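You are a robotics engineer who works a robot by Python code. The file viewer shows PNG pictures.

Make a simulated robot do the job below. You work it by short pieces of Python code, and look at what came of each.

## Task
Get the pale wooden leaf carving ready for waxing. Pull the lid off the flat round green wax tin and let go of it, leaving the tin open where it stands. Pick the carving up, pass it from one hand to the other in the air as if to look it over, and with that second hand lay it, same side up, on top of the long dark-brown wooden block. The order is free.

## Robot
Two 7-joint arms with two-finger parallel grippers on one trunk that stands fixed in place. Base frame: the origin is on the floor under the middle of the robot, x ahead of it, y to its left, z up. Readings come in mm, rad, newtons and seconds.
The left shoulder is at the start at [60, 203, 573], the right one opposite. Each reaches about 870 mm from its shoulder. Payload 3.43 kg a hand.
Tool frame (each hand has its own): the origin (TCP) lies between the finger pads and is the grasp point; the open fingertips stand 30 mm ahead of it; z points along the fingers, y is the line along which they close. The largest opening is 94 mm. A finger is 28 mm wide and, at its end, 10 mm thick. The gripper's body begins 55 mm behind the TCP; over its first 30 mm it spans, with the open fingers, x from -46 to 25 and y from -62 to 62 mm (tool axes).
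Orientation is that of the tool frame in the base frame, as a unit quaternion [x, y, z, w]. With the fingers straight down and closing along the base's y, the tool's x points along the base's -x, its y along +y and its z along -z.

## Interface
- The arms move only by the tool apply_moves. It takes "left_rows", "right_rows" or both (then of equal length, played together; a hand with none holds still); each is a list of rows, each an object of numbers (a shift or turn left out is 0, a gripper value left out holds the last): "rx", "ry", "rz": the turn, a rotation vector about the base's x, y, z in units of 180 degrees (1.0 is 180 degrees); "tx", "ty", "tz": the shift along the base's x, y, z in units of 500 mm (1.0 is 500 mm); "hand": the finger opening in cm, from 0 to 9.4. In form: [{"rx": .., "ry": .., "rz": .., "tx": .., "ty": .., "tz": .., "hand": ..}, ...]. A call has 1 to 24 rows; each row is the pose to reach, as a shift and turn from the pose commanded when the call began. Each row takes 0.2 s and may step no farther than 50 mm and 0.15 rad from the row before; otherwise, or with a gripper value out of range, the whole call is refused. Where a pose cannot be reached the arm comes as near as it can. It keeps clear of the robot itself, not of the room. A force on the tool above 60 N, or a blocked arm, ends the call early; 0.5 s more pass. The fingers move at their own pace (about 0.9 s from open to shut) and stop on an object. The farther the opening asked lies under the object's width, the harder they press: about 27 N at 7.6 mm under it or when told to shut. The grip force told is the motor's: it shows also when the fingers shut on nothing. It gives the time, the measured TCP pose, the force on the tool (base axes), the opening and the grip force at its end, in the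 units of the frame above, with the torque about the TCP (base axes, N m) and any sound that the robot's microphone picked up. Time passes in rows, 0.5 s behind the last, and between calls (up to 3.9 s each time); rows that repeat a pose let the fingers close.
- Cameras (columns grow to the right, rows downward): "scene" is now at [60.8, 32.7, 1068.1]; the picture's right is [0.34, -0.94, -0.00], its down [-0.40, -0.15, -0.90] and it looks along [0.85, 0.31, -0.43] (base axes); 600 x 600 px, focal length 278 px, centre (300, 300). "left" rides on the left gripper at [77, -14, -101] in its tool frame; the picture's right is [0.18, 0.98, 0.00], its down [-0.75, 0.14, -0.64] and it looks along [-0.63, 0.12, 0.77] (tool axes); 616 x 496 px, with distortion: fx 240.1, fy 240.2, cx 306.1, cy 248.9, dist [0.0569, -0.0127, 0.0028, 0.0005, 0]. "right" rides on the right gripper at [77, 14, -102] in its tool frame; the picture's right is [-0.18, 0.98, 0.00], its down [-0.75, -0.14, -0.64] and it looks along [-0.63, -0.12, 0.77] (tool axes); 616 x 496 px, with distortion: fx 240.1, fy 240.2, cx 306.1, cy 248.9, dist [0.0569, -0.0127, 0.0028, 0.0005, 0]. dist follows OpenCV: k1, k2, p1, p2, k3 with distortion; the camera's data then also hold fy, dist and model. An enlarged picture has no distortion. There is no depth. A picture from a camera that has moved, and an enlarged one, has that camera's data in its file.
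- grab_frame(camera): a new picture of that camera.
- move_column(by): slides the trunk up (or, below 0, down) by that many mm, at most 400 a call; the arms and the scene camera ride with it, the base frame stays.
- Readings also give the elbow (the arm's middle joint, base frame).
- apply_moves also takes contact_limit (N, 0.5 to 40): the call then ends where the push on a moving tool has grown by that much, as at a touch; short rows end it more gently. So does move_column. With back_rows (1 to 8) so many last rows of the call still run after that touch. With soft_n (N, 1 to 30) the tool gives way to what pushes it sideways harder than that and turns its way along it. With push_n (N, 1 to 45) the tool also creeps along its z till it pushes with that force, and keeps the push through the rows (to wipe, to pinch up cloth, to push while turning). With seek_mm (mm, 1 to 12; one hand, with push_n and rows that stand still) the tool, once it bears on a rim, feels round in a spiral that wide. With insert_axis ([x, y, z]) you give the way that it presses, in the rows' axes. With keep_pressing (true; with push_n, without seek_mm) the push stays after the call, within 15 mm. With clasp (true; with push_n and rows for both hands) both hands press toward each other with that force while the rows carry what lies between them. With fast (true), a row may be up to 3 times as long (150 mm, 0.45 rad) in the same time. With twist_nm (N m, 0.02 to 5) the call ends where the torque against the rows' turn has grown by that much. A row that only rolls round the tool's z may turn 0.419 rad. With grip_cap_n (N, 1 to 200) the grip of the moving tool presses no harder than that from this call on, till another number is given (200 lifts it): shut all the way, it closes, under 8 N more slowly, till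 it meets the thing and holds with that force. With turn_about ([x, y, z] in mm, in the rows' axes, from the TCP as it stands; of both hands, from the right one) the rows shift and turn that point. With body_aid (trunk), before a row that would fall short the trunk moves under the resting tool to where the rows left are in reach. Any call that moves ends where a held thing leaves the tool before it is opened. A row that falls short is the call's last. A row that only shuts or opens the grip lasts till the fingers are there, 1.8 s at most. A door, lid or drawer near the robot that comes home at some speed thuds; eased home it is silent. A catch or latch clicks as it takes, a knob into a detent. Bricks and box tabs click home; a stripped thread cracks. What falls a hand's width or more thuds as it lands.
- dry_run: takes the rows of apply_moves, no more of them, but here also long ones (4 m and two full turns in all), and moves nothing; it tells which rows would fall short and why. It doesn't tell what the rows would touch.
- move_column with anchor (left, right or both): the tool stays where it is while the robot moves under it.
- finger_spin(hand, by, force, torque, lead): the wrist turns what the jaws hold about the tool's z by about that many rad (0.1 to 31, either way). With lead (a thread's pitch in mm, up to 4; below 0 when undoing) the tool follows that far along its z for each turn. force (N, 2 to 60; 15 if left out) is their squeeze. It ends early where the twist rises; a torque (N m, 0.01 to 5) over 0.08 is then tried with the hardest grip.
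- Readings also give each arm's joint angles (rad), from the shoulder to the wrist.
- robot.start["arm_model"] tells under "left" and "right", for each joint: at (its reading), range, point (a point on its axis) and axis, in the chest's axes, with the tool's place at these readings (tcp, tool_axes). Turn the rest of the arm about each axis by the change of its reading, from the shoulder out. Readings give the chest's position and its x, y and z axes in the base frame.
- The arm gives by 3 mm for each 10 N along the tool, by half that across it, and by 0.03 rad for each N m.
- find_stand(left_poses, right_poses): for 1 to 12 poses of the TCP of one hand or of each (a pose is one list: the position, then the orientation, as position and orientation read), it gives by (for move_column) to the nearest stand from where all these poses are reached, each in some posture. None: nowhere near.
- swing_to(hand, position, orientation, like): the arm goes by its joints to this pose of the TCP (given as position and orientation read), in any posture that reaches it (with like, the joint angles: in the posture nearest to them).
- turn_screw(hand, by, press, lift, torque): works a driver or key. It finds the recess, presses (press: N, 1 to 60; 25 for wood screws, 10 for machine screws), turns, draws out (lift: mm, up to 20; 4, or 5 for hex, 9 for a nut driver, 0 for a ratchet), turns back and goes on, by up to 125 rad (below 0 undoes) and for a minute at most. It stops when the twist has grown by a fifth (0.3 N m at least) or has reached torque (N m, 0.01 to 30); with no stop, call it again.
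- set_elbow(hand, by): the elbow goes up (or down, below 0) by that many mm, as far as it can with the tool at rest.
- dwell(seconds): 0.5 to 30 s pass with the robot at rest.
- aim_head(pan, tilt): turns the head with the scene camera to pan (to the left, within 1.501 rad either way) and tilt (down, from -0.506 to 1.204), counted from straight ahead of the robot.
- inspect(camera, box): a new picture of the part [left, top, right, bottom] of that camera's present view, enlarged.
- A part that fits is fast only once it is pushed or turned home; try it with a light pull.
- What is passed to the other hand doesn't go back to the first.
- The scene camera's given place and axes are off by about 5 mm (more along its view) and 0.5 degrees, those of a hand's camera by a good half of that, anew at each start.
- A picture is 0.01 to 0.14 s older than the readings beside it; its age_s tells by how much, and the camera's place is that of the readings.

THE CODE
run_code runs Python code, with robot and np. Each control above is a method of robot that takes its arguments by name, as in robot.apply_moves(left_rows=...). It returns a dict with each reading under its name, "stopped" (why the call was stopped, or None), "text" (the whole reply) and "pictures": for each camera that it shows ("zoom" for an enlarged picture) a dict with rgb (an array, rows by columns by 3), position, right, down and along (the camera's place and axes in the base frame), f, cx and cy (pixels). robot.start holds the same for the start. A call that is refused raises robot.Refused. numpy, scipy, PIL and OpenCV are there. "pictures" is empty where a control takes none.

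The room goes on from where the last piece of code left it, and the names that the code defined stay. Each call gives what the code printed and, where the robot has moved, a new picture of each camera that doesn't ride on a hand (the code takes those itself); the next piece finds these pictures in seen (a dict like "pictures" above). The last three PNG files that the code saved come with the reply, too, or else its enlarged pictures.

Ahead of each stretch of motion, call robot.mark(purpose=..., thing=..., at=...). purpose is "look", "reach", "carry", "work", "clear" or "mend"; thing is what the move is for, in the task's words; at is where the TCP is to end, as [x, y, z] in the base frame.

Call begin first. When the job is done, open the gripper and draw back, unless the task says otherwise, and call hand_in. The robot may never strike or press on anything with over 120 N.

Request:
begin()

```text
The code runs in /workdir/runs/start0.
time: 0.0
left_position: [321.2, 202.2, 860.3]
left_orientation: [0.0, 1.0, 0.0, -0.001]
left_wrist_force: [-0.7, -1.1, 0.6]
left_moment: [0.01, -0.02, 0.0]
left_grip_width: 93.9
left_gripper_force: 0.0
left_joint angles: [0.037, -0.08, 0.553, 1.372, -0.288, 1.997, 0.412]
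left_elbow: [65.2, 304.8, 902.4]
right_position: [321.3, -203.4, 857.2]
right_orientation: [0.0, 1.0, -0.001, 0.0]
right_wrist_force: [-0.1, 0.0, -0.8]
right_moment: [-0.01, 0.02, -0.01]
right_grip_width: 94.0
right_gripper_force: 0.1
right_joint angles: [-0.204, -0.075, 0.335, 1.384, -0.302, 1.993, 0.435]
right_elbow: [68.3, -306.9, 900.1]
trunk travel left (down, up): [-128.0, 122.0]
chest position: [1.1, -0.6, 573.1]
chest axes: [[1.0, 0.0, -0.0012], [0.0, 1.0, 0.0], [0.0012, 0.0, 1.0]]
head pan, tilt: [0.351, 0.438]
at 0 s; pictures: scene
```

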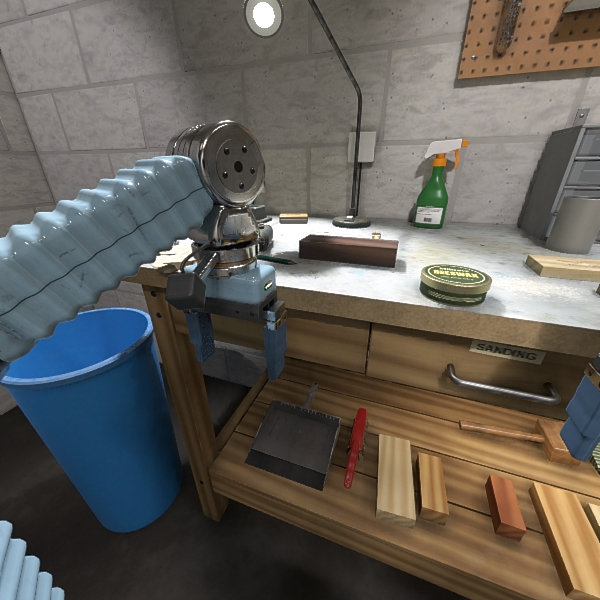

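```python
import pprint
s=robot.start
print(s.keys())
for k,v in s.items():
    if k not in('pictures','text'): print(k, v)
p=s['pictures']['scene']
print({k:v for k,v in p.items() if k!='rgb'})
robot.inspect(camera='scene', box=[400,200,600,400])
robot.inspect(camera='scene', box=[230,180,430,330])
```

```text
dict_keys(['stopped', 'text', 'time', 'left_position', 'left_orientation', 'left_wrist_force', 'left_moment', 'left_grip_width', 'left_gripper_force', 'left_joint angles', 'left_elbow', 'right_position', 'right_orientation', 'right_wrist_force', 'right_moment', 'right_grip_width', 'right_gripper_force', 'right_joint angles', 'right_elbow', 'trunk travel left (down, up)', 'chest position', 'chest axes', 'head pan, tilt', 'pictures', 'arm_model'])
stopped None
time 0.0
left_position [321.2, 202.2, 860.3]
left_orientation [0.0, 1.0, 0.0, -0.001]
left_wrist_force [-0.7, -1.1, 0.6]
left_moment [0.01, -0.02, 0.0]
left_grip_width 93.9
left_gripper_force 0.0
left_joint angles [0.037, -0.08, 0.553, 1.372, -0.288, 1.997, 0.412]
left_elbow [65.2, 304.8, 902.4]
right_position [321.3, -203.4, 857.2]
right_orientation [0.0, 1.0, -0.001, 0.0]
right_wrist_force [-0.1, 0.0, -0.8]
right_moment [-0.01, 0.02, -0.01]
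right_grip_width 94.0
right_gripper_force 0.1
right_joint angles [-0.204, -0.075, 0.335, 1.384, -0.302, 1.993, 0.435]
right_elbow [68.3, -306.9, 900.1]
trunk travel left (down, up) [-128.0, 122.0]
chest position [1.1, -0.6, 573.1]
chest axes [[1.0, 0.0, -0.0012], [0.0, 1.0, 0.0], [0.0012, 0.0, 1.0]]
head pan, tilt [0.351, 0.438]
arm_model {'left': {'at': [0.037, -0.08011, 0.55292, 1.37235, -0.28815, 1.99666, 0.41207], 'range': [[-2.25147, 2.25147], [-1.46608, 2.05949], [-2.56563, 2.56563], [0.03491, 2.56563], [-2.86234, 2.86234], [-2.00713, 2.00713], [-3.00197, 3.00197]], 'point': [[59.5, 147.3, -150.9], [59.3, 202.8, 1.1], [50.9, 237.7, 97.6], [63.1, 303.1, 331.4], [138.5, 281.4, 405.2], [318.2, 202.9, 494.5], [318.3, 202.9, 424.5]], 'axis': [[-0.0012, 0.3429, 0.9394], [-0.0366, 0.9387, -0.3427], [0.0811, -0.339, -0.9373], [0.4918, 0.8315, -0.2582], [-0.8339, 0.3646, -0.4143], [0.4004, 0.9163, 0.0005], [-0.0014, 0.0001, 1.0]], 'slides': [False, False, False, False, False, False, False], 'tcp': [318.5, 202.9, 289.5], 'tool_axes': [[-1.0, -0.0001, -0.0014], [-0.0001, 1.0, -0.0001], [0.0014, -0.0001, -1.0]]}, 'right': {'at': [-0.20351, -0.07575, 0.33528, 1.38474, -0.30177, 1.99404, 0.43389], 'range': [[-2.25147, 2.25147], [-1.46608, 2.05949], [-2.56563, 2.56563], [0.03491, 2.56563], [-2.86234, 2.86234], [-2.00713, 2.00713], [-3.00197, 3.00197]], 'point': [[59.5, -147.3, -150.9], [59.3, -202.8, 1.1], [51.5, -239.5, 97.0], [64.7, -308.4, 329.7], [140.0, -285.4, 403.2], [318.1, -202.9, 492.0], [318.2, -202.8, 422.0]], 'axis': [[0.0012, 0.3429, -0.9394], [-0.2025, 0.92, 0.3356], [-0.0752, -0.3563, 0.9314], [-0.5126, 0.815, 0.2704], [0.8267, 0.3833, 0.4119], [-0.4204, 0.9073, -0.0005], [0.0014, 0.0001, -1.0]], 'slides': [False, False, False, False, False, False, False], 'tcp':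 [318.4, -202.8, 287.0], 'tool_axes': [[-1.0, -0.0001, -0.0014], [-0.0001, 1.0, 0.0001], [0.0014, 0.0001, -1.0]]}}
{'position': array([  60.8,   32.7, 1068.1]), 'right': array([ 3.437e-01, -9.391e-01, -4.000e-04]), 'down': array([-0.3998, -0.1459, -0.9049]), 'along': array([ 0.8497,  0.3112, -0.4256]), 'f': 278.4, 'cx': 300.0, 'cy': 300.0, 'age_s': 0.11}
at 0 s; pictures: 002_zoom.png, 003_zoom.png
```

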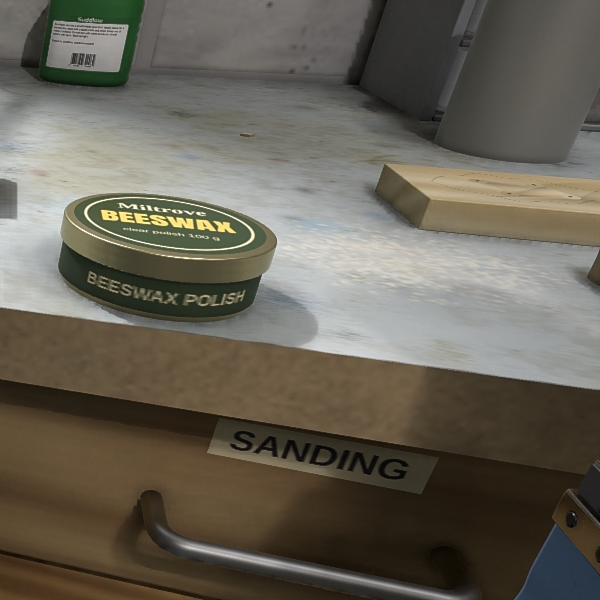

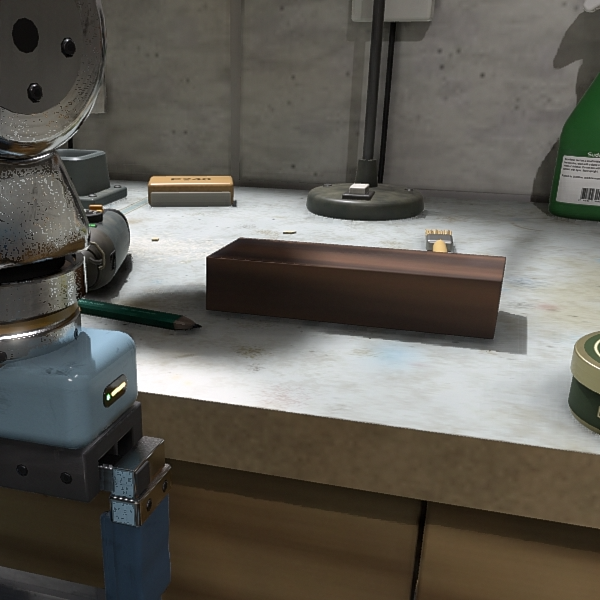

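```python
from PIL import Image
import cv2
def save(p,name):
    Image.fromarray(np.asarray(p['rgb']).astype(np.uint8)).save(name)
def cam(p): return {k:v for k,v in p.items() if k!='rgb'}
S0=robot.start['pictures']['scene']
Z0={}
for nm,box in dict(tin=[405,235,505,335],block=[295,200,405,310],carv=[500,215,600,315]).items():
    Z0[nm]=robot.inspect(camera='scene',box=box)['pictures']['zoom']
    save(Z0[nm],'z0_%s.png'%nm)
robot.mark(purpose='look',thing='leaf carving, wax tin and block',at=[321,-203,857])
r=robot.aim_head(pan=-0.12,tilt=0.45)
print(r['text'])
L0=robot.grab_frame(camera='left')['pictures']['left']; R0=robot.grab_frame(camera='right')['pictures']['right']
save(L0,'L0.png');save(R0,'R0.png')
print(cam(L0),cam(R0))
```

```text
time: 1.3
left_position: [321.1, 201.8, 859.9]
left_orientation: [0.0, 1.0, 0.0, -0.001]
left_wrist_force: [-0.5, 1.0, -1.0]
left_moment: [0.02, 0.02, 0.0]
left_grip_width: 93.9
left_gripper_force: 0.0
left_joint angles: [0.037, -0.08, 0.553, 1.374, -0.288, 1.997, 0.414]
left_elbow: [65.2, 304.8, 902.4]
right_position: [321.3, -203.8, 856.9]
right_orientation: [0.0, 1.0, -0.001, 0.0]
right_wrist_force: [-1.1, 0.3, -0.5]
right_moment: [0.02, 0.01, 0.01]
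right_grip_width: 94.0
right_gripper_force: 0.0
right_joint angles: [-0.202, -0.077, 0.335, 1.386, -0.302, 1.993, 0.433]
right_elbow: [68.3, -306.9, 900.1]
trunk travel left (down, up): [-128.0, 122.0]
chest position: [1.1, -0.6, 573.1]
chest axes: [[1.0, 0.0, -0.0012], [0.0, 1.0, 0.0], [0.0012, 0.0, 1.0]]
head pan, tilt: [-0.122, 0.452]
{'position': array([244.1, 189. , 961.3]), 'right': array([-1.833e-01,  9.831e-01, -2.000e-04]), 'down': array([0.7556, 0.141 , 0.6397]), 'along': array([ 0.6289,  0.1171, -0.7687]), 'f': 240.1, 'cx': 306.1, 'cy': 248.9, 'fy': 240.2, 'dist': array([ 0.0569, -0.0127,  0.0028,  0.0005,  0.    ]), 'model': 'radial', 'age_s': 0.096} {'position': array([ 245.3, -189.7,  957.4]), 'right': array([ 0.1849,  0.9827, -0.0016]), 'down': array([ 0.7551, -0.1411,  0.6402]), 'along': array([ 0.629 , -0.1196, -0.7681]), 'f': 240.1, 'cx': 306.1, 'cy': 248.9, 'fy': 240.2, 'dist': array([ 0.0569, -0.0127,  0.0028,  0.0005,  0.    ]), 'model': 'radial', 'age_s': 0.099}
at 1 s; pictures: scene, z0_carv.png, L0.png, R0.png
```

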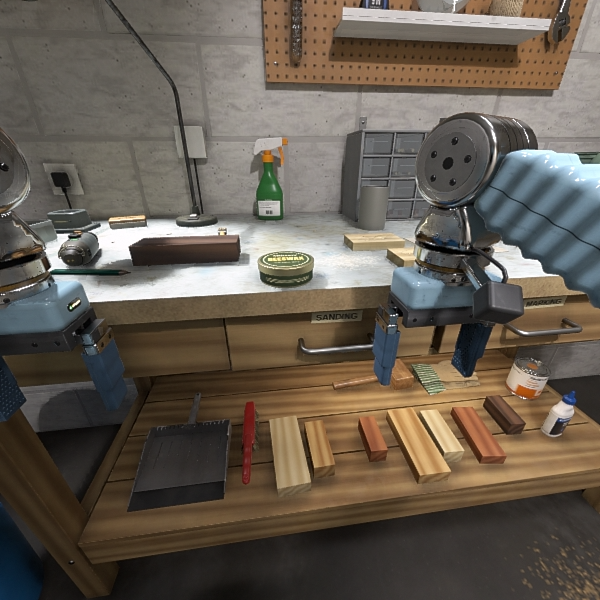

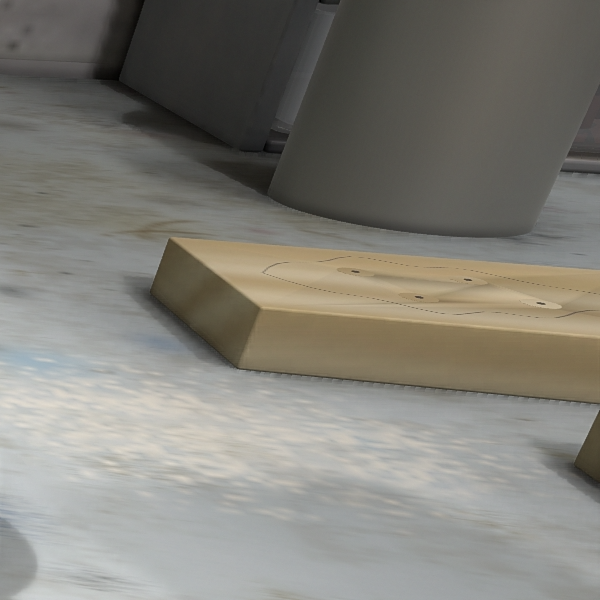

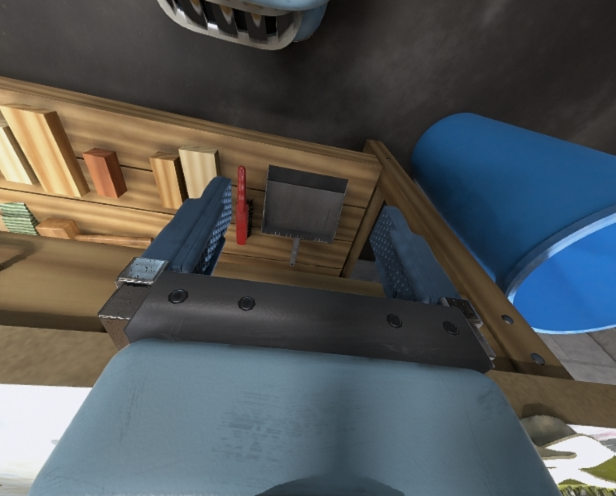

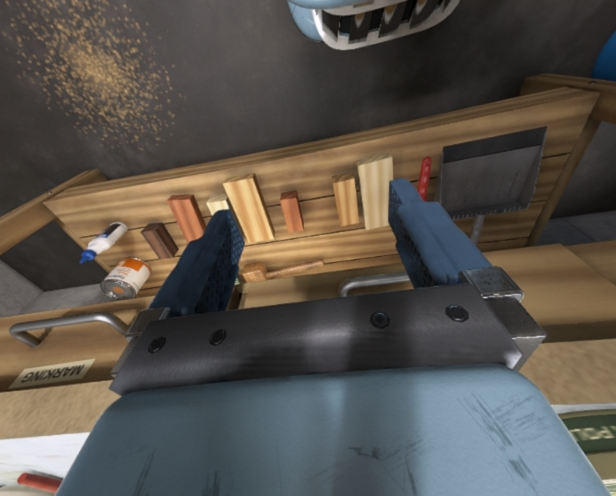

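```python
S1=seen['scene']; print(cam(S1))
Z1={}
for nm,box in dict(tin=[236,220,336,320],block=[125,190,245,310],carv=[335,195,435,295]).items():
    Z1[nm]=robot.inspect(camera='scene',box=box)['pictures']['zoom']
    save(Z1[nm],'z1_%s.png'%nm); print(cam(Z1[nm]))
```

```text
{'position': array([  65.7,  -11.6, 1066.8]), 'right': array([-1.210e-01, -9.926e-01,  1.000e-04]), 'down': array([-0.4341,  0.0528, -0.8993]), 'along': array([ 0.8927, -0.1089, -0.4373]), 'f': 278.4, 'cx': 300.0, 'cy': 300.0, 'age_s': 0.093}
{'position': array([  65.7,  -11.6, 1066.8]), 'right': array([-1.210e-01, -9.926e-01,  1.000e-04]), 'down': array([-0.4341,  0.0528, -0.8993]), 'along': array([ 0.8927, -0.1089, -0.4373]), 'f': 1670.4, 'cx': 384.0, 'cy': 480.0, 'age_s': 0.093}
{'position': array([  65.7,  -11.6, 1066.8]), 'right': array([-1.210e-01, -9.926e-01,  1.000e-04]), 'down': array([-0.4341,  0.0528, -0.8993]), 'along': array([ 0.8927, -0.1089, -0.4373]), 'f': 1392.0, 'cx': 875.0, 'cy': 550.0, 'age_s': 0.093}
{'position': array([  65.7,  -11.6, 1066.8]), 'right': array([-1.210e-01, -9.926e-01,  1.000e-04]), 'down': array([-0.4341,  0.0528, -0.8993]), 'along': array([ 0.8927, -0.1089, -0.4373]), 'f': 1670.4, 'cx': -210.0, 'cy': 630.0, 'age_s': 0.093}
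at 1 s; pictures: z1_tin.png, z1_block.png, z1_carv.png
```

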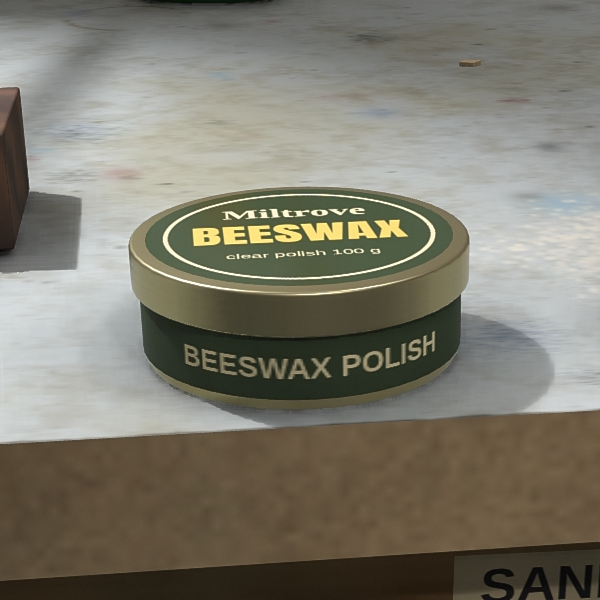

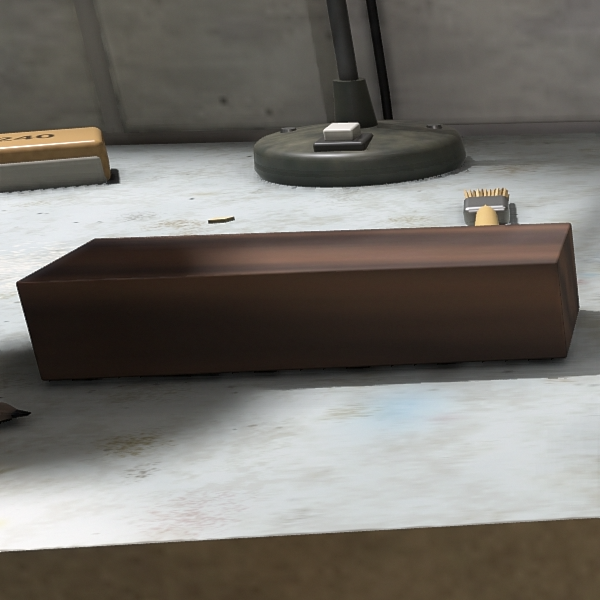

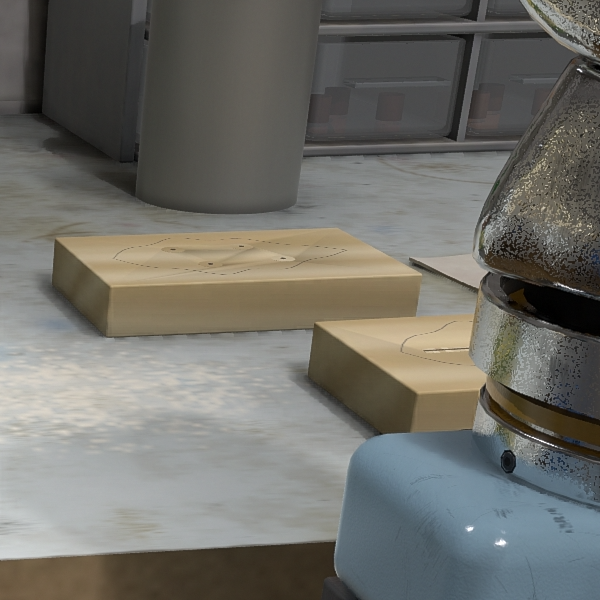

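```python
from scipy.spatial.transform import Rotation as Rot
def ray(p,u,v):
    if 'dist' in p and p.get('dist') is not None:
        K=np.array([[p['f'],0,p['cx']],[0,p.get('fy',p['f']),p['cy']],[0,0,1]])
        x,y=cv2.undistortPointsIter(np.array([[[u,v]]],float),K,np.array(p['dist']),None,None,(3,100,1e-9))[0,0]
    else:
        x=(u-p['cx'])/p['f']; y=(v-p['cy'])/p.get('fy',p['f'])
    d=np.array(p['right'])*x+np.array(p['down'])*y+np.array(p['along'])
    return np.array(p['position'],float),d/np.linalg.norm(d)
def onz(p,u,v,z):
    o,d=ray(p,u,v); return o+d*(z-o[2])/d[2]
def proj(p,P):
    P=np.atleast_2d(P).astype(float)-np.array(p['position'])
    X=P@np.array(p['right']);Y=P@np.array(p['down']);Z=P@np.array(p['along'])
    x=X/Z;y=Y/Z
    if p.get('dist') is not None:
        k1,k2,p1,p2,k3=p['dist'];r2=x*x+y*y;c=1+k1*r2+k2*r2**2+k3*r2**3
        x,y=x*c+2*p1*x*y+p2*(r2+2*x*x),y*c+p1*(r2+2*y*y)+2*p2*x*y
    return np.stack([p['cx']+p['f']*x,p['cy']+p.get('fy',p['f'])*y],1)
def tri(obs):
    A=np.zeros((3,3));b=np.zeros(3);rs=[]
    for p,u,v in obs:
        o,d=ray(p,u,v);M=np.eye(3)-np.outer(d,d);A+=M;b+=M@o;rs.append((o,M))
    P=np.linalg.solve(A,b)
    return P,[float(np.linalg.norm(M@(P-o))) for o,M in rs]
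np.set_printoptions(precision=3,suppress=True)
# SIFT between two head poses on the tin
def match(a,b,ratio=0.75):
    s=cv2.SIFT_create()
    ka,da=s.detectAndCompute(cv2.cvtColor(np.asarray(a['rgb']).astype(np.uint8),cv2.COLOR_RGB2GRAY),None)
    kb,db=s.detectAndCompute(cv2.cvtColor(np.asarray(b['rgb']).astype(np.uint8),cv2.COLOR_RGB2GRAY),None)
    ms=cv2.BFMatcher().knnMatch(da,db,k=2)
    return [(ka[m.queryIdx].pt,kb[m.trainIdx].pt) for m,n in ms if m.distance<ratio*n.distance]
for a,b in match(Z0['tin'],Z1['tin']):
    P,e=tri([(Z0['tin'],*a),(Z1['tin'],*b)])
    if e[0]<1.5: print(np.round(b),P,round(e[0],2))
a=robot.inspect(camera='right',box=[496,376,616,496])['pictures']['zoom']; save(a,'a.png'); RZ_tin=a
a=robot.inspect(camera='right',box=[0,290,150,440])['pictures']['zoom']; save(a,'b.png'); RZ_mark=a
a=robot.inspect(camera='scene',box=[490,260,590,360])['pictures']['zoom']; save(a,'c.png'); SZ_mark=a
```

```text
[108. 439.] [389.749   7.248 920.874] 0.19
[142. 371.] [435.003   0.798 917.633] 0.28
[142. 305.] [444.26    0.145 931.815] 0.8
[131. 254.] [443.497   1.903 944.806] 0.89
[171. 345.] [439.428  -6.218 922.666] 0.2
[104. 575.] [281.984   3.144 947.47 ] 0.36
[195. 396.] [430.348 -11.258 912.923] 0.17
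[187. 354.] [417.199 -10.063 928.477] 0.09
[186. 346.] [416.765 -10.01  930.515] 0.12
[195. 356.] [423.715 -11.698 925.587] 0.11
[104. 575.] [260.992   1.714 958.998] 0.37
[181. 239.] [442.795 -10.087 947.575] 0.27
[236. 416.] [432.619 -20.799 906.664] 0.51
[198. 237.] [443.031 -14.051 947.625] 0.07
[214. 353.] [411.496 -15.934 930.648] 0.12
[216. 357.] [410.141 -16.433 930.059] 0.19
[206. 236.] [444.15  -15.821 947.412] 0.0
[206. 236.] [444.15  -15.821 947.412] 0.0
[223. 371.] [410.14  -17.768 926.806] 0.15
[223. 363.] [410.569 -17.826 928.476] 0.13
[222. 355.] [410.36  -17.778 930.494] 0.14
[227. 368.] [409.566 -18.67  927.703] 0.15
[227. 368.] [409.566 -18.67  927.703] 0.15
[227. 360.] [409.671 -18.683 929.676] 0.16
[234. 373.] [408.656 -20.134 926.754] 0.15
[215. 255.] [427.856 -17.48  948.091] 0.04
[232. 364.] [407.971 -19.805 929.115] 0.18
[232. 356.] [408.448 -19.943 930.874] 0.15
[232. 356.] [408.448 -19.943 930.874] 0.15
[239. 374.] [407.928 -21.152 926.87 ] 0.19
[238. 367.] [407.522 -20.983 928.737] 0.12
[226. 213.] [459.62  -21.192 948.021] 0.01
[227. 218.] [455.948 -21.174 947.946] 0.03
[241. 371.] [406.172 -21.548 928.107] 0.3
[228. 257.] [426.906 -20.235 947.606] 0.04
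[230. 236.] [441.926 -21.411 947.85 ] 0.05
[247. 362.] [407.65  -22.995 929.704] 0.15
[247. 362.] [407.65  -22.995 929.704] 0.15
[247. 362.] [406.705 -22.964 930.059] 0.17
[247. 362.] [406.705 -22.964 930.059] 0.17
[249. 371.] [406.398 -23.351 928.024] 0.17
[273. 368.] [454.641 -31.016 909.33 ] 0.31
[236. 231.] [445.342 -22.832 947.763] 0.04
[236. 231.] [445.342 -22.832 947.763] 0.04
[238. 217.] [455.207 -23.807 948.278] 0.03
[240. 214.] [457.465 -24.27  948.244] 0.01
[255. 371.] [406.513 -24.598 927.858] 0.15
[252. 360.] [406.945 -24.179 930.377] 0.14
[257. 365.] [405.557 -25.025 929.613] 0.21
[257. 360.] [405.9   -25.17  930.712] 0.15
[245. 242.] [436.845 -24.514 947.893] 0.05
[251. 214.] [457.436 -27.023 948.123] 0.02
[251. 214.] [457.436 -27.023 948.123] 0.02
[250. 228.] [447.227 -26.177 947.965] 0.05
[262. 367.] [405.554 -26.293 929.236] 0.16
[260. 215.] [455.934 -29.024 948.261] 0.05
[273. 371.] [404.742 -28.555 928.324] 0.18
[236. 231.] [399.183 -21.467 962.232] 0.04
[273. 368.] [402.586 -28.435 929.885] 0.21
[273. 362.] [404.539 -28.505 930.732] 0.19
[260. 256.] [426.562 -27.4   947.695] 0.06
[280. 376.] [404.748 -30.031 927.287] 0.15
[280. 376.] [404.748 -30.031 927.287] 0.15
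[280. 366.] [404.424 -29.982 929.722] 0.16
[280. 366.] [404.424 -29.982 929.722] 0.16
[268. 233.] [442.156 -30.316 947.975] 0.06
[284. 367.] [404.148 -30.87  929.545] 0.18
[358. 334.] [628.075 -70.612 850.075] 0.33
[285. 360.] [403.982 -31.233 931.083] 0.2
[274. 239.] [437.82  -31.429 947.876] 0.02
[290. 377.] [403.659 -32.193 927.185] 0.17
[297. 228.] [486.048 -40.041 934.254] 1.15
[379. 251.] [ 834.826 -102.776  813.215] 0.1
[293. 372.] [403.581 -32.918 928.459] 0.15
[281. 220.] [451.087 -33.98  948.278] 0.07
[296. 375.] [403.401 -33.463 927.787] 0.18
[294. 367.] [403.662 -33.118 929.657] 0.19
[298. 368.] [403.525 -34.015 929.35 ] 0.17
[298. 368.] [403.525 -34.015 929.35 ] 0.17
[298. 368.] [403.525 -34.015 929.35 ] 0.17
[299. 368.] [402.775 -33.998 929.657] 0.18
[287. 233.] [441.857 -34.642 947.874] 0.05
[287. 254.] [426.181 -33.671 947.921] 0.07
[293. 204.] [461.098 -37.436 949.195] 0.01
[299. 213.] [455.859 -38.53  948.37 ] 0.05
[297. 228.] [444.832 -37.282 948.258] 0.07
[297. 228.] [444.832 -37.282 948.258] 0.07
[296. 237.] [437.307 -36.514 948.322] 0.09
[311. 368.] [403.634 -36.776 929.17 ] 0.15
[311. 368.] [403.634 -36.776 929.17 ] 0.15
[333. 345.] [457.677 -46.547 913.034] 0.22
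[314. 377.] [403.824 -37.425 927.002] 0.24
[301. 231.] [443.192 -37.986 948.006] 0.03
[330. 373.] [434.039 -43.459 916.841] 1.12
[317. 378.] [403.288 -38.116 926.923] 0.24
[314. 360.] [403.025 -37.514 931.204] 0.21
[307. 227.] [444.451 -39.566 948.404] 0.06
[310. 213.] [455.593 -41.059 948.436] 0.03
[311. 210.] [457.828 -41.486 948.443] 0.07
[321. 361.] [403.235 -38.858 930.932] 0.2
[327. 375.] [403.184 -40.312 927.53 ] 0.23
[325. 367.] [403.118 -39.891 929.488] 0.21
[325. 367.] [403.118 -39.891 929.488] 0.21
[314. 221.] [446.829 -41.375 949.105] 0.1
[317. 215.] [454.72  -42.693 948.278] 0.05
[327. 359.] [402.975 -40.156 931.264] 0.2
[330. 360.] [403.239 -40.834 930.904] 0.19
[324. 212.] [455.543 -44.648 948.446] 0.07
[324. 253.] [424.948 -41.845 948.245] 0.11
[345. 374.] [403.442 -44.217 927.581] 0.2
[335. 211.] [456.194 -47.222 948.625] 0.06
[335. 232.] [439.06  -45.729 948.612] 0.05
[339. 204.] [458.217 -48.58  949.697] 0.09
[341. 211.] [454.844 -48.514 948.957] 0.1
[351. 361.] [403.611 -45.618 930.341] 0.21
[351. 361.] [403.611 -45.618 930.341] 0.21
[345. 210.] [456.354 -49.612 948.71 ] 0.05
[321. 253.] [391.816 -38.382 959.324] 0.07
[347. 212.] [455.636 -50.238 948.446] 0.07
[345. 242.] [434.357 -47.572 947.736] 0.09
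[345. 242.] [434.357 -47.572 947.736] 0.09
[344. 251.] [425.879 -46.505 948.274] 0.05
[361. 364.] [403.965 -47.816 929.347] 0.23
[353. 211.] [455.885 -51.542 948.516] 0.04
[362. 356.] [404.047 -48.023 931.247] 0.22
[360. 341.] [405.381 -47.831 934.164] 0.24
[361. 209.] [457.138 -53.602 948.451] 0.06
[373. 361.] [404.775 -50.507 929.648] 0.23
[373. 361.] [404.775 -50.507 929.648] 0.23
[360. 231.] [439.834 -51.65  948.459] 0.08
[363. 238.] [434.765 -51.68  948.334] 0.12
[228. 257.] [276.669 -16.644 997.126] 0.08
[384. 363.] [405.64  -53.047 928.613] 0.23
[384. 363.] [405.64  -53.047 928.613] 0.23
[370. 234.] [435.272 -53.371 949.028] 0.17
[370. 234.] [435.272 -53.371 949.028] 0.17
[228. 257.] [270.906 -16.506 999.059] 0.05
[372. 250.] [425.042 -52.602 948.446] 0.12
[387. 350.] [405.938 -53.89  931.621] 0.3
[391. 362.] [405.551 -54.715 929.011] 0.14
[380. 223.] [443.812 -56.855 948.939] 0.1
[398. 363.] [407.613 -56.35  927.618] 0.25
[398. 363.] [407.613 -56.35  927.618] 0.25
[252. 242.] [283.872 -20.175 996.85 ] 0.05
[400. 360.] [407.578 -56.816 928.469] 0.22
[393. 335.] [406.122 -55.12  934.877] 0.26
[403. 362.] [408.097 -57.723 927.823] 0.26
[403. 362.] [408.097 -57.723 927.823] 0.26
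[388. 214.] [447.234 -59.178 949.849] 0.17
[391. 221.] [446.1   -59.574 948.613] 0.1
[407. 359.] [408.462 -58.558 928.157] 0.24
[408. 353.] [408.73  -58.864 929.684] 0.21
[411. 358.] [409.145 -59.57  928.237] 0.24
[411. 358.] [409.145 -59.57  928.237] 0.24
[411. 349.] [409.363 -59.646 930.296] 0.2
[400. 234.] [436.644 -60.694 948.444] 0.11
[400. 234.] [436.644 -60.694 948.444] 0.11
[415. 345.] [409.894 -60.498 930.86 ] 0.24
[418. 349.] [410.194 -61.255 929.794] 0.24
[418. 341.] [410.328 -61.21  931.677] 0.22
[384. 363.] [352.669 -46.534 950.922] 0.53
[405. 235.] [433.676 -61.338 948.973] 0.15
[405. 235.] [433.676 -61.338 948.973] 0.15
[405. 235.] [433.    -61.247 949.177] 0.16
[405. 235.] [433.    -61.247 949.177] 0.16
[421. 345.] [411.133 -62.04  930.282] 0.25
[425. 354.] [411.983 -63.028 927.905] 0.24
[425. 354.] [411.983 -63.028 927.905] 0.24
[425. 344.] [411.798 -63.185 930.359] 0.22
[423. 245.] [446.966 -67.626 940.756] 1.28
[429. 343.] [412.393 -64.003 930.299] 0.23
[429. 342.] [413.479 -64.31  930.033] 0.25
[429. 342.] [413.479 -64.31  930.033] 0.25
[433. 350.] [413.967 -65.244 928.04 ] 0.25
[433. 333.] [413.736 -65.219 932.172] 0.22
[449. 362.] [425.01  -70.766 920.1  ] 0.48
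[425. 224.] [435.355 -66.227 950.6  ] 0.44
[425. 224.] [429.597 -65.372 951.995] 0.83
[447. 321.] [424.259 -69.971 930.777] 0.23
[162. 244.] [ 215.126   -9.214 1018.888] 0.16
[459. 297.] [429.739 -73.75  934.07 ] 0.76
[452. 234.] [430.639 -71.789 948.94 ] 0.9
[474. 300.] [425.149 -76.322 935.342] 0.23
[481. 253.] [431.145 -78.773 944.834] 0.04
[505. 336.] [438.131 -86.615 921.031] 0.35
[548. 147.] [ 606.917 -133.068  922.513] 0.06
at 1 s; pictures: a.png, b.png, c.png
```

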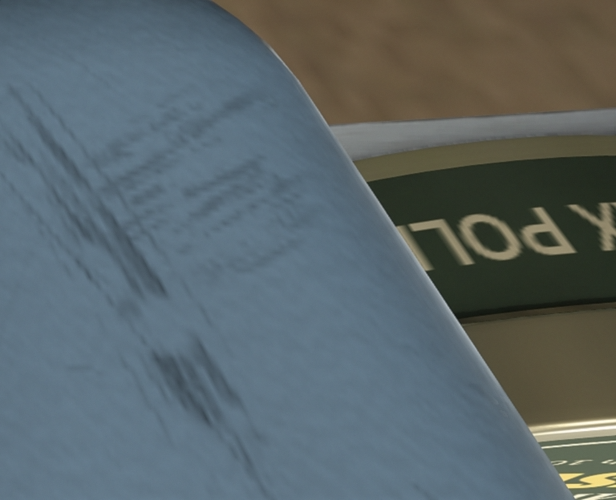

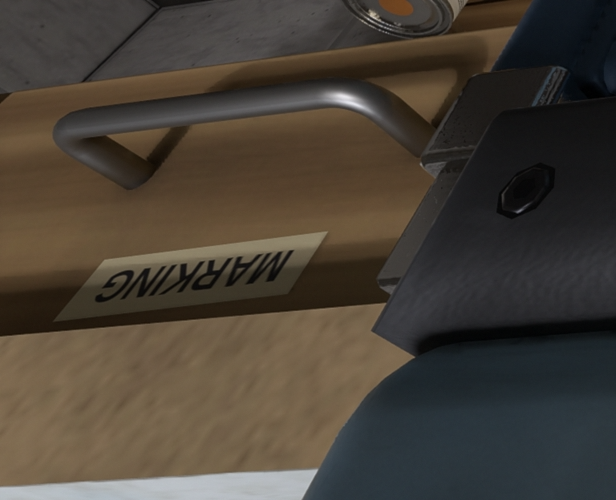

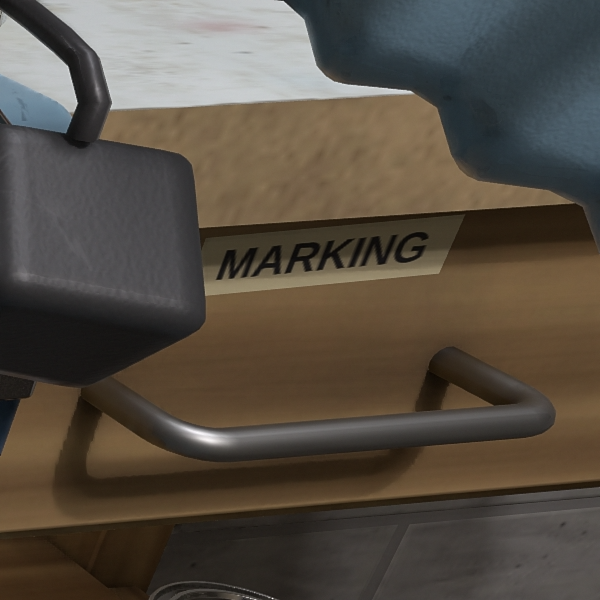

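```python
print('O',tri([(Z1['tin'],372,362),(RZ_tin,493,237)]))
print('X',tri([(Z1['tin'],322,369),(RZ_tin,597,228)]))
print('label corner',tri([(SZ_mark,465,215),(RZ_mark,54,321)]),tri([(SZ_mark,440,273),(RZ_mark,105,260)]))
for z in (915,920,925):
    print(z,'edge',onz(Z1['tin'],0,444,z),onz(Z1['tin'],600,410,z),onz(Z1['block'],0,551,z),onz(SZ_mark,410,92,z),'| R',onz(RZ_mark,0,484,z),onz(RZ_mark,315,469,z),onz(RZ_tin,335,126,z),onz(RZ_tin,610,111,z),'| L',onz(L0,0,383,z),onz(L0,610,402,z))
```

```text
O (array([454.491, -56.022, 909.823]), [0.24250147035172773, 0.2425014703518146])
X (array([453.089, -43.306, 909.419]), [0.5268667074931451, 0.5268667074930741])
label corner (array([ 494.735, -595.97 ,  832.483]), [1.878125951404413, 1.8781259514045539]) (array([ 493.74 , -595.088,  811.306]), [2.1266101645873405, 2.1266101645873334])
915 edge [403.437  31.312 915.   ] [ 405.785 -102.568  915.   ] [401.333 166.91  915.   ] [ 413.383 -450.887  915.   ] | R [ 383.602 -397.181  915.   ] [ 385.918 -337.212  915.   ] [ 387.671 -105.918  915.   ] [388.269 -79.89  915.   ] | L [376.377  83.593 915.   ] [346.396 351.752 915.   ]
920 edge [392.313  29.898 920.   ] [394.583 -99.572 920.   ] [390.278 161.03  920.   ] [ 401.931 -436.418  920.   ] | R [ 367.293 -372.714  920.   ] [ 369.336 -319.817  920.   ] [ 370.882 -115.798  920.   ] [371.409 -92.839 920.   ] | L [362.093  94.976 920.   ] [335.349 334.176 920.   ]
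925 edge [381.189  28.485 925.   ] [383.381 -96.576 925.   ] [379.223 155.15  925.   ] [ 390.479 -421.948  925.   ] | R [ 350.983 -348.247  925.   ] [ 352.754 -302.422  925.   ] [ 354.093 -125.678  925.   ] [ 354.55  -105.789  925.   ] | L [347.808 106.359 925.   ] [324.302 316.601 925.   ]
at 1 s; pictures: none, as the robot has not moved
```

```python
FZ_L=robot.inspect(camera='scene',box=[50,310,160,420])['pictures']['zoom']; save(FZ_L,'a.png')
FZ_R=robot.inspect(camera='scene',box=[365,275,505,415])['pictures']['zoom']; save(FZ_R,'b.png')
a=robot.inspect(camera='right',box=[370,160,550,305])['pictures']['zoom']; save(a,'c.png'); FZ_RR=a
```

```text
at 1 s; pictures: a.png, b.png, c.png
```

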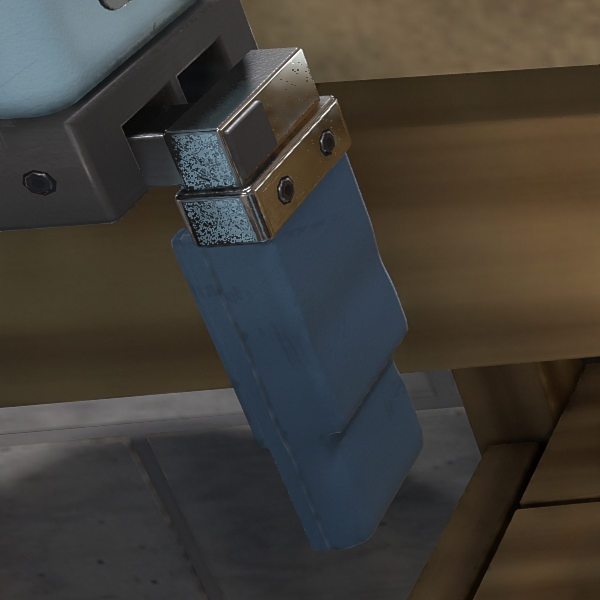

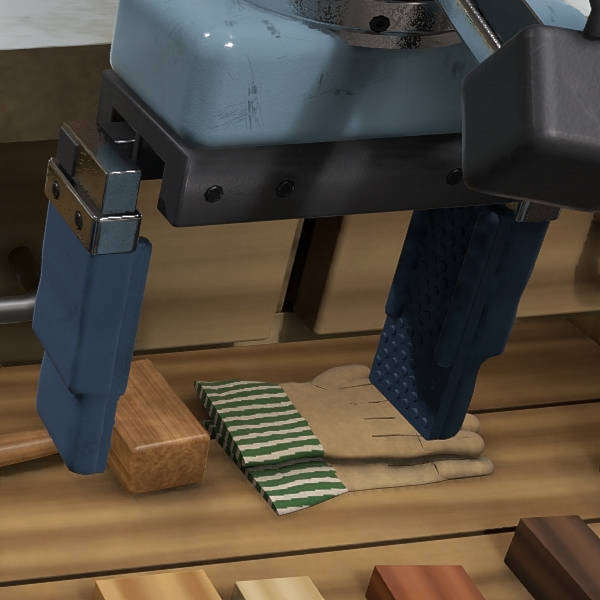

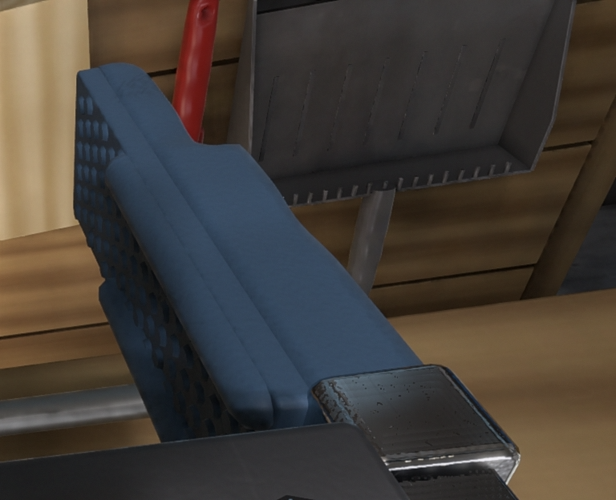

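```python
def ony(p,u,v,y):
    o,d=ray(p,u,v); return o+d*(y-o[1])/d[1]
for uv in [(370,378),(427,438),(440,368),(388,318)]: print(uv,ony(FZ_R,*uv,-250.8))
zt=900
def height(p,b,t,z=None):
    B=onz(p,*b,zt if z is None else z);o,d=ray(p,*t);s=((B-o)[:2]@d[:2])/(d[:2]@d[:2]);return B,(o+s*d)
print('block',height(Z1['block'],(42,380),(17,283)),height(Z1['block'],(566,357),(557,263)))
print('carv',height(Z1['carv'],(108,336),(109,286)),height(Z1['carv'],(52,285),(54,238)))
print('2nd',height(Z1['carv'],(307,376),(314,322)))
for uv in [(17,283),(557,263),(571,223),(95,239)]: print(onz(Z1['block'],*uv,940))
for uv in [(109,286),(421,276),(337,228),(54,238),(314,322),(417,393)]: print(onz(Z1['carv'],*uv,918))
for uv in [(129,245),(470,236),(300,186),(303,295)]: print(onz(Z1['tin'],*uv,932))
print(height(Z1['tin'],(303,409),(303,336)),height(Z1['tin'],(303,409),(303,295)))
print('can',onz(Z1['carv'],220,213,900))
```

```text
(370, 378) [ 339.438 -250.8    825.74 ]
(427, 438) [ 311.757 -250.8    825.703]
(440, 368) [ 315.142 -250.8    848.682]
(388, 318) [ 339.376 -250.8    848.775]
block (array([584.194, 232.156, 900.   ]), array([584.402, 231.713, 936.024])) (array([588.425,  43.951, 900.   ]), array([588.443,  43.774, 936.401]))
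carv (array([ 631.309, -195.235,  900.   ]), array([ 631.657, -194.155,  918.033])) (array([ 704.518, -194.28 ,  900.   ]), array([ 704.652, -193.809,  918.604]))
2nd (array([ 577.03 , -247.015,  900.   ]), array([ 577.105, -246.852,  918.295]))
[568.63  224.314 940.   ]
[574.016  42.245 940.   ]
[638.439  41.95  940.   ]
[632.831 221.96  940.   ]
[ 631.781 -194.195  918.   ]
[ 632.113 -310.221  918.   ]
[ 710.884 -312.548  918.   ]
[ 707.256 -194.552  918.   ]
[ 578.12  -247.319  918.   ]
[ 502.427 -246.559  918.   ]
[487.384   3.667 932.   ]
[484.238 -85.499 932.   ]
[536.828 -44.586 932.   ]
[443.567 -38.19  932.   ]
(array([448.978, -37.936, 900.   ]), array([448.95 , -38.346, 919.485])) (array([448.978, -37.936, 900.   ]), array([448.934, -38.568, 930.085]))
can [ 826.057 -307.614  900.   ]
at 1 s; pictures: none, as the robot has not moved
```

```python
AM=robot.start['arm_model']
def fk(hand,q,chest=(1.1,-0.6,573.1),all_=False):
    m=AM[hand];R=np.eye(3);t=np.zeros(3);pts=[]
    for i in range(7):
        p=np.array(m['point'][i]);a=np.array(m['axis'][i]);a=a/np.linalg.norm(a)
        pts.append(R@p+t+chest)
        Ri=Rot.from_rotvec(a*(q[i]-m['at'][i])).as_matrix()
        t=t+R@(p-Ri@p);R=R@Ri
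    P=R@np.array(m['tcp'])+t+chest;Rt=R@np.array(m['tool_axes']).T
    return (P,Rt,np.array(pts)) if all_ else (P,Rt)
print(fk('left',robot.start['left_joint angles']),fk('right',robot.start['right_joint angles']))
RD=Rot.from_quat([0,1,0,0])
def ori(yaw,tilt,roll=0):
    # yaw: heading (deg) of the lean; tilt: fingers lean from straight down toward the heading
    return Rot.from_euler('z',yaw,degrees=True)*Rot.from_euler('x',roll,degrees=True)*Rot.from_euler('y',-tilt,degrees=True)*RD
def pose(P,R): return [float(x) for x in list(P)+list(R.as_quat())]
for nm,h,P,R in [('lid top R','right',(494,-41,951),ori(0,0)),('lid 30 R','right',(485,-41,945),ori(20,30)),('lid 30 L','left',(485,-41,945),ori(-30,30)),
   ('near top','right',(540,-330,933),ori(90,0)),('near 15','right',(540,-335,935),ori(90,15)),('near 25','right',(540,-340,935),ori(90,25)),('near 45','right',(540,-345,933),ori(90,45)),('near -15','right',(540,-325,935),ori(90,-15)),
   ('far top','right',(670,-270,933),ori(90,0)),('block 0','left',(617,170,970),ori(-90,0)),('block 30','left',(617,180,970),ori(-90,30)),('block 60','left',(617,180,965),ori(-90,60)),('block fwd45','left',(575,138,970),ori(0,45))]:
    r=robot.find_stand(**{h+'_poses':[pose(P,R)]}); print(nm,R.as_matrix()[:,2],r['text'])
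```

```text
(array([319.568, 202.288, 862.672]), array([[-1.   ,  0.   ,  0.001],
       [ 0.   ,  1.   , -0.   ],
       [-0.001, -0.   , -1.   ]])) (array([ 319.936, -203.229,  860.132]), array([[-1.   ,  0.001,  0.002],
       [ 0.001,  1.   ,  0.001],
       [-0.002,  0.001, -1.   ]]))
lid top R [ 0.  0. -1.] by: None
lid 30 R [ 0.47   0.171 -0.866] by: 100.0
lid 30 L [ 0.433 -0.25  -0.866] by: 100.0
near top [ 0.  0. -1.] by: None
near 15 [ 0.     0.259 -0.966] by: None
near 25 [ 0.     0.423 -0.906] by: None
near 45 [ 0.     0.707 -0.707] by: None
near -15 [-0.    -0.259 -0.966] by: None
far top [ 0.  0. -1.] by: None
block 0 [ 0.  0. -1.] by: None
block 30 [ 0.    -0.5   -0.866] by: None
block 60 [ 0.    -0.866 -0.5  ] by: None
block fwd45 [ 0.707  0.    -0.707] by: 100.0
at 1 s; pictures: scene
```

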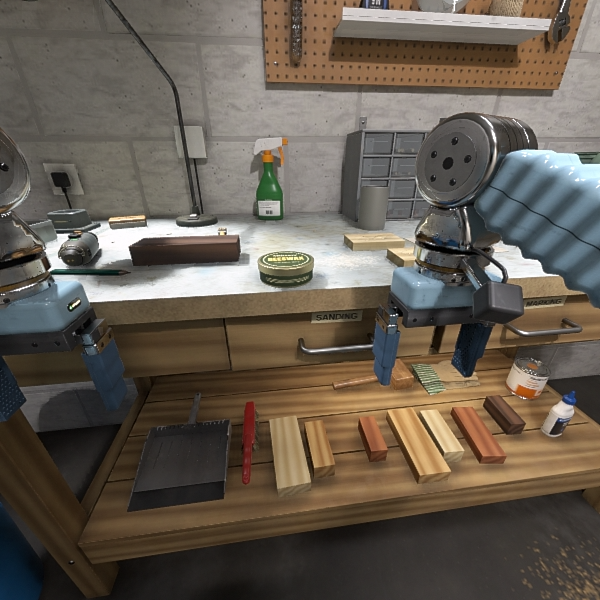

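```python
robot.mark(purpose='reach',thing='wax tin and leaf carving on the high bench',at=[321,-204,979])
r=robot.move_column(by=122)
print(r['text'])
Z2={}
for nm,box in dict(tin=[236,270,336,370],block=[120,230,250,360],carv=[335,235,435,335]).items():
    Z2[nm]=robot.inspect(camera='scene',box=box)['pictures']['zoom']
    save(Z2[nm],'z2_%s.png'%nm)
print(cam(Z2['tin']))
```

```text
time: 3.3
left_position: [321.6, 203.5, 981.1]
left_orientation: [0.0, 1.0, 0.0, -0.001]
left_wrist_force: [1.0, -1.0, 0.2]
left_moment: [0.0, 0.0, 0.0]
left_grip_width: 93.9
left_gripper_force: 0.1
left_joint angles: [0.038, -0.082, 0.552, 1.377, -0.286, 1.995, 0.41]
left_elbow: [64.8, 306.7, 1024.4]
right_position: [321.3, -203.1, 978.8]
right_orientation: [0.0, 1.0, -0.001, 0.0]
right_wrist_force: [-0.8, -0.3, -0.2]
right_moment: [0.02, 0.02, -0.04]
right_grip_width: 94.0
right_gripper_force: 0.2
right_joint angles: [-0.209, -0.075, 0.33, 1.386, -0.302, 1.995, 0.435]
right_elbow: [66.0, -307.6, 1020.6]
trunk travel left (down, up): [-250.0, 0.0]
chest position: [1.0, 1.3, 694.1]
chest axes: [[1.0, 0.0, -0.0014], [0.0, 1.0, 0.0], [0.0014, 0.0, 1.0]]
head pan, tilt: [-0.122, 0.452]
{'position': array([  66. ,  -11.6, 1188.6]), 'right': array([-0.121, -0.993,  0.   ]), 'down': array([-0.434,  0.053, -0.899]), 'along': array([ 0.893, -0.109, -0.437]), 'f': 1670.4, 'cx': 384.0, 'cy': 180.0, 'age_s': 0.113}
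at 3 s; pictures: scene, z2_tin.png, z2_block.png, z2_carv.png
```

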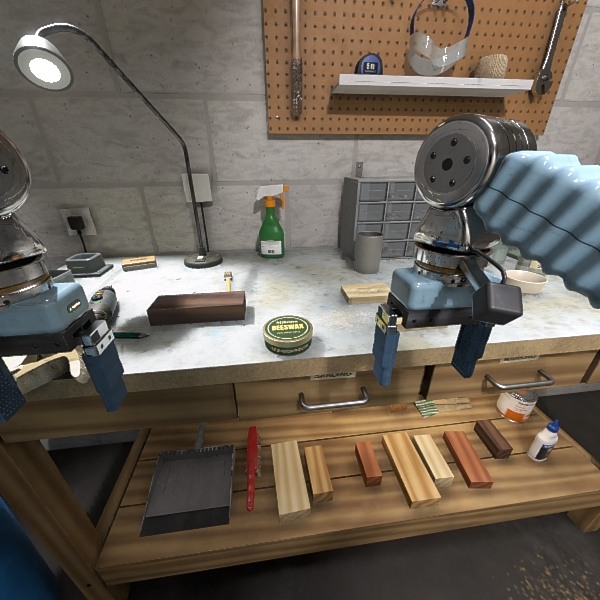

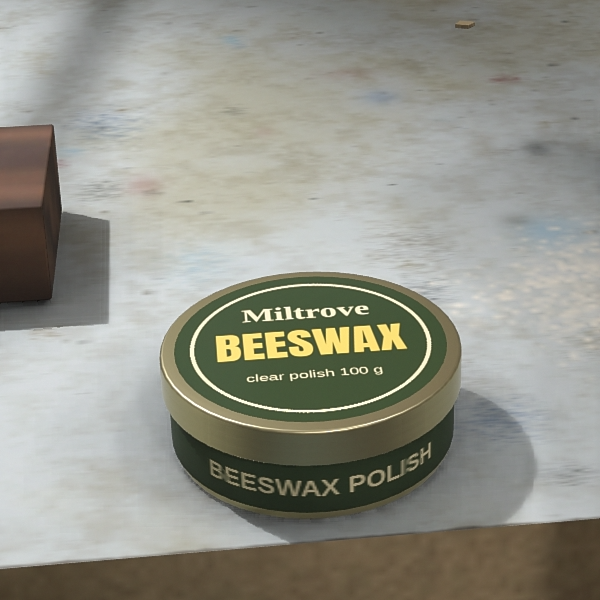

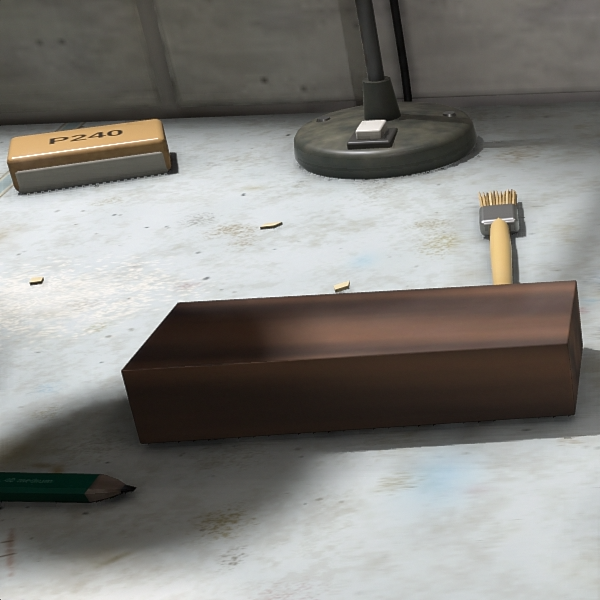

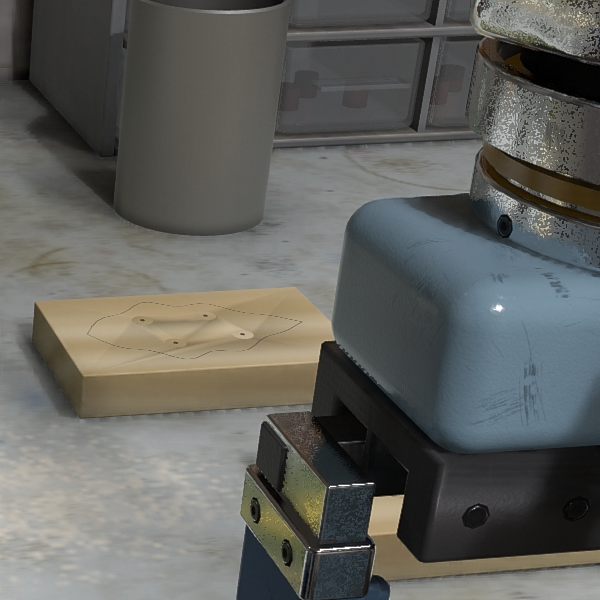

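```python
S2=seen['scene']
pts=[]
for a,b in match(Z1['tin'],Z2['tin']):
    P,e=tri([(Z1['tin'],*a),(Z2['tin'],*b)])
    if e[0]<1: pts.append(list(b)+list(P)+[e[0]])
pts=np.array(pts);top=pts[(pts[:,1]>290)&(pts[:,1]<400)&(pts[:,0]>200)&(pts[:,0]<420)];print(len(top),np.median(top,0))
side=pts[(pts[:,1]>440)&(pts[:,1]<500)&(pts[:,0]>300)&(pts[:,0]<400)];print(len(side),np.median(side,0))
for a,b in [((17,283),(122,370)),((557,263),(568,342)),((571,223),(577,281)),((95,239),(178,303)),((42,380),(141,443)),((566,357),(575,414))]:
    print('block',tri([(Z1['block'],*a),(Z2['block'],*b)]))
for a,b in [((109,286),(83,376)),((337,228),(297,287)),((54,238),(35,302)),((108,336),(80,417))]:
    print('far',tri([(Z1['carv'],*a),(Z2['carv'],*b)]))
def topview(p,x0,x1,y0,y1,z,s=5):
    xs=np.arange(x1,x0,-1/s);ys=np.arange(y1,y0,-1/s);X,Y=np.meshgrid(xs,ys,indexing='ij')
    uv=proj(p,np.stack([X.ravel(),Y.ravel(),np.full(X.size,z)],1)).reshape(X.shape+(2,)).astype(np.float32)
    return cv2.remap(np.asarray(p['rgb']).astype(np.uint8),uv[...,0]-0.5,uv[...,1]-0.5,cv2.INTER_CUBIC)
Image.fromarray(topview(Z1['carv'],490,720,-330,-180,918,4)).save('a.png')
Image.fromarray(topview(Z2['carv'],620,720,-330,-180,918,5)).save('b.png')
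a=robot.inspect(camera='scene',box=[380,270,480,370])['pictures']['zoom']; save(a,'c.png'); Z2['near']=a
```

```text
21 [329.901 337.104 476.341 -44.178 937.428   0.316]
35 [336.105 486.153 434.376 -43.239 916.922   0.281]
block (array([560.121, 219.692, 942.211]), [0.5716023873675241, 0.5716023873675197])
block (array([562.812,  40.577, 942.811]), [0.4787820635370231, 0.4787820635369571])
block (array([627.647,  40.416, 942.405]), [0.5232055024975245, 0.5232055024975818])
block (array([627.112, 219.167, 941.315]), [0.4039609472618822, 0.40396094726195064])
block (array([558.938, 219.578, 908.219]), [0.6375574908663092, 0.637557490866239])
block (array([560.463,  40.459, 908.945]), [0.5173394357581869, 0.5173394357581423])
far (array([ 599.934, -184.277,  926.346]), [0.33670937797551176, 0.33670937797549694])
far (array([ 669.693, -293.897,  927.455]), [0.5102233269162282, 0.5102233269162841])
far (array([ 668.104, -183.806,  927.058]), [0.4031250912660955, 0.4031250912659948])
far (array([ 600.889, -185.243,  908.981]), [0.11011133606032629, 0.11011133606031187])
at 3 s; pictures: a.png, b.png, c.png
```

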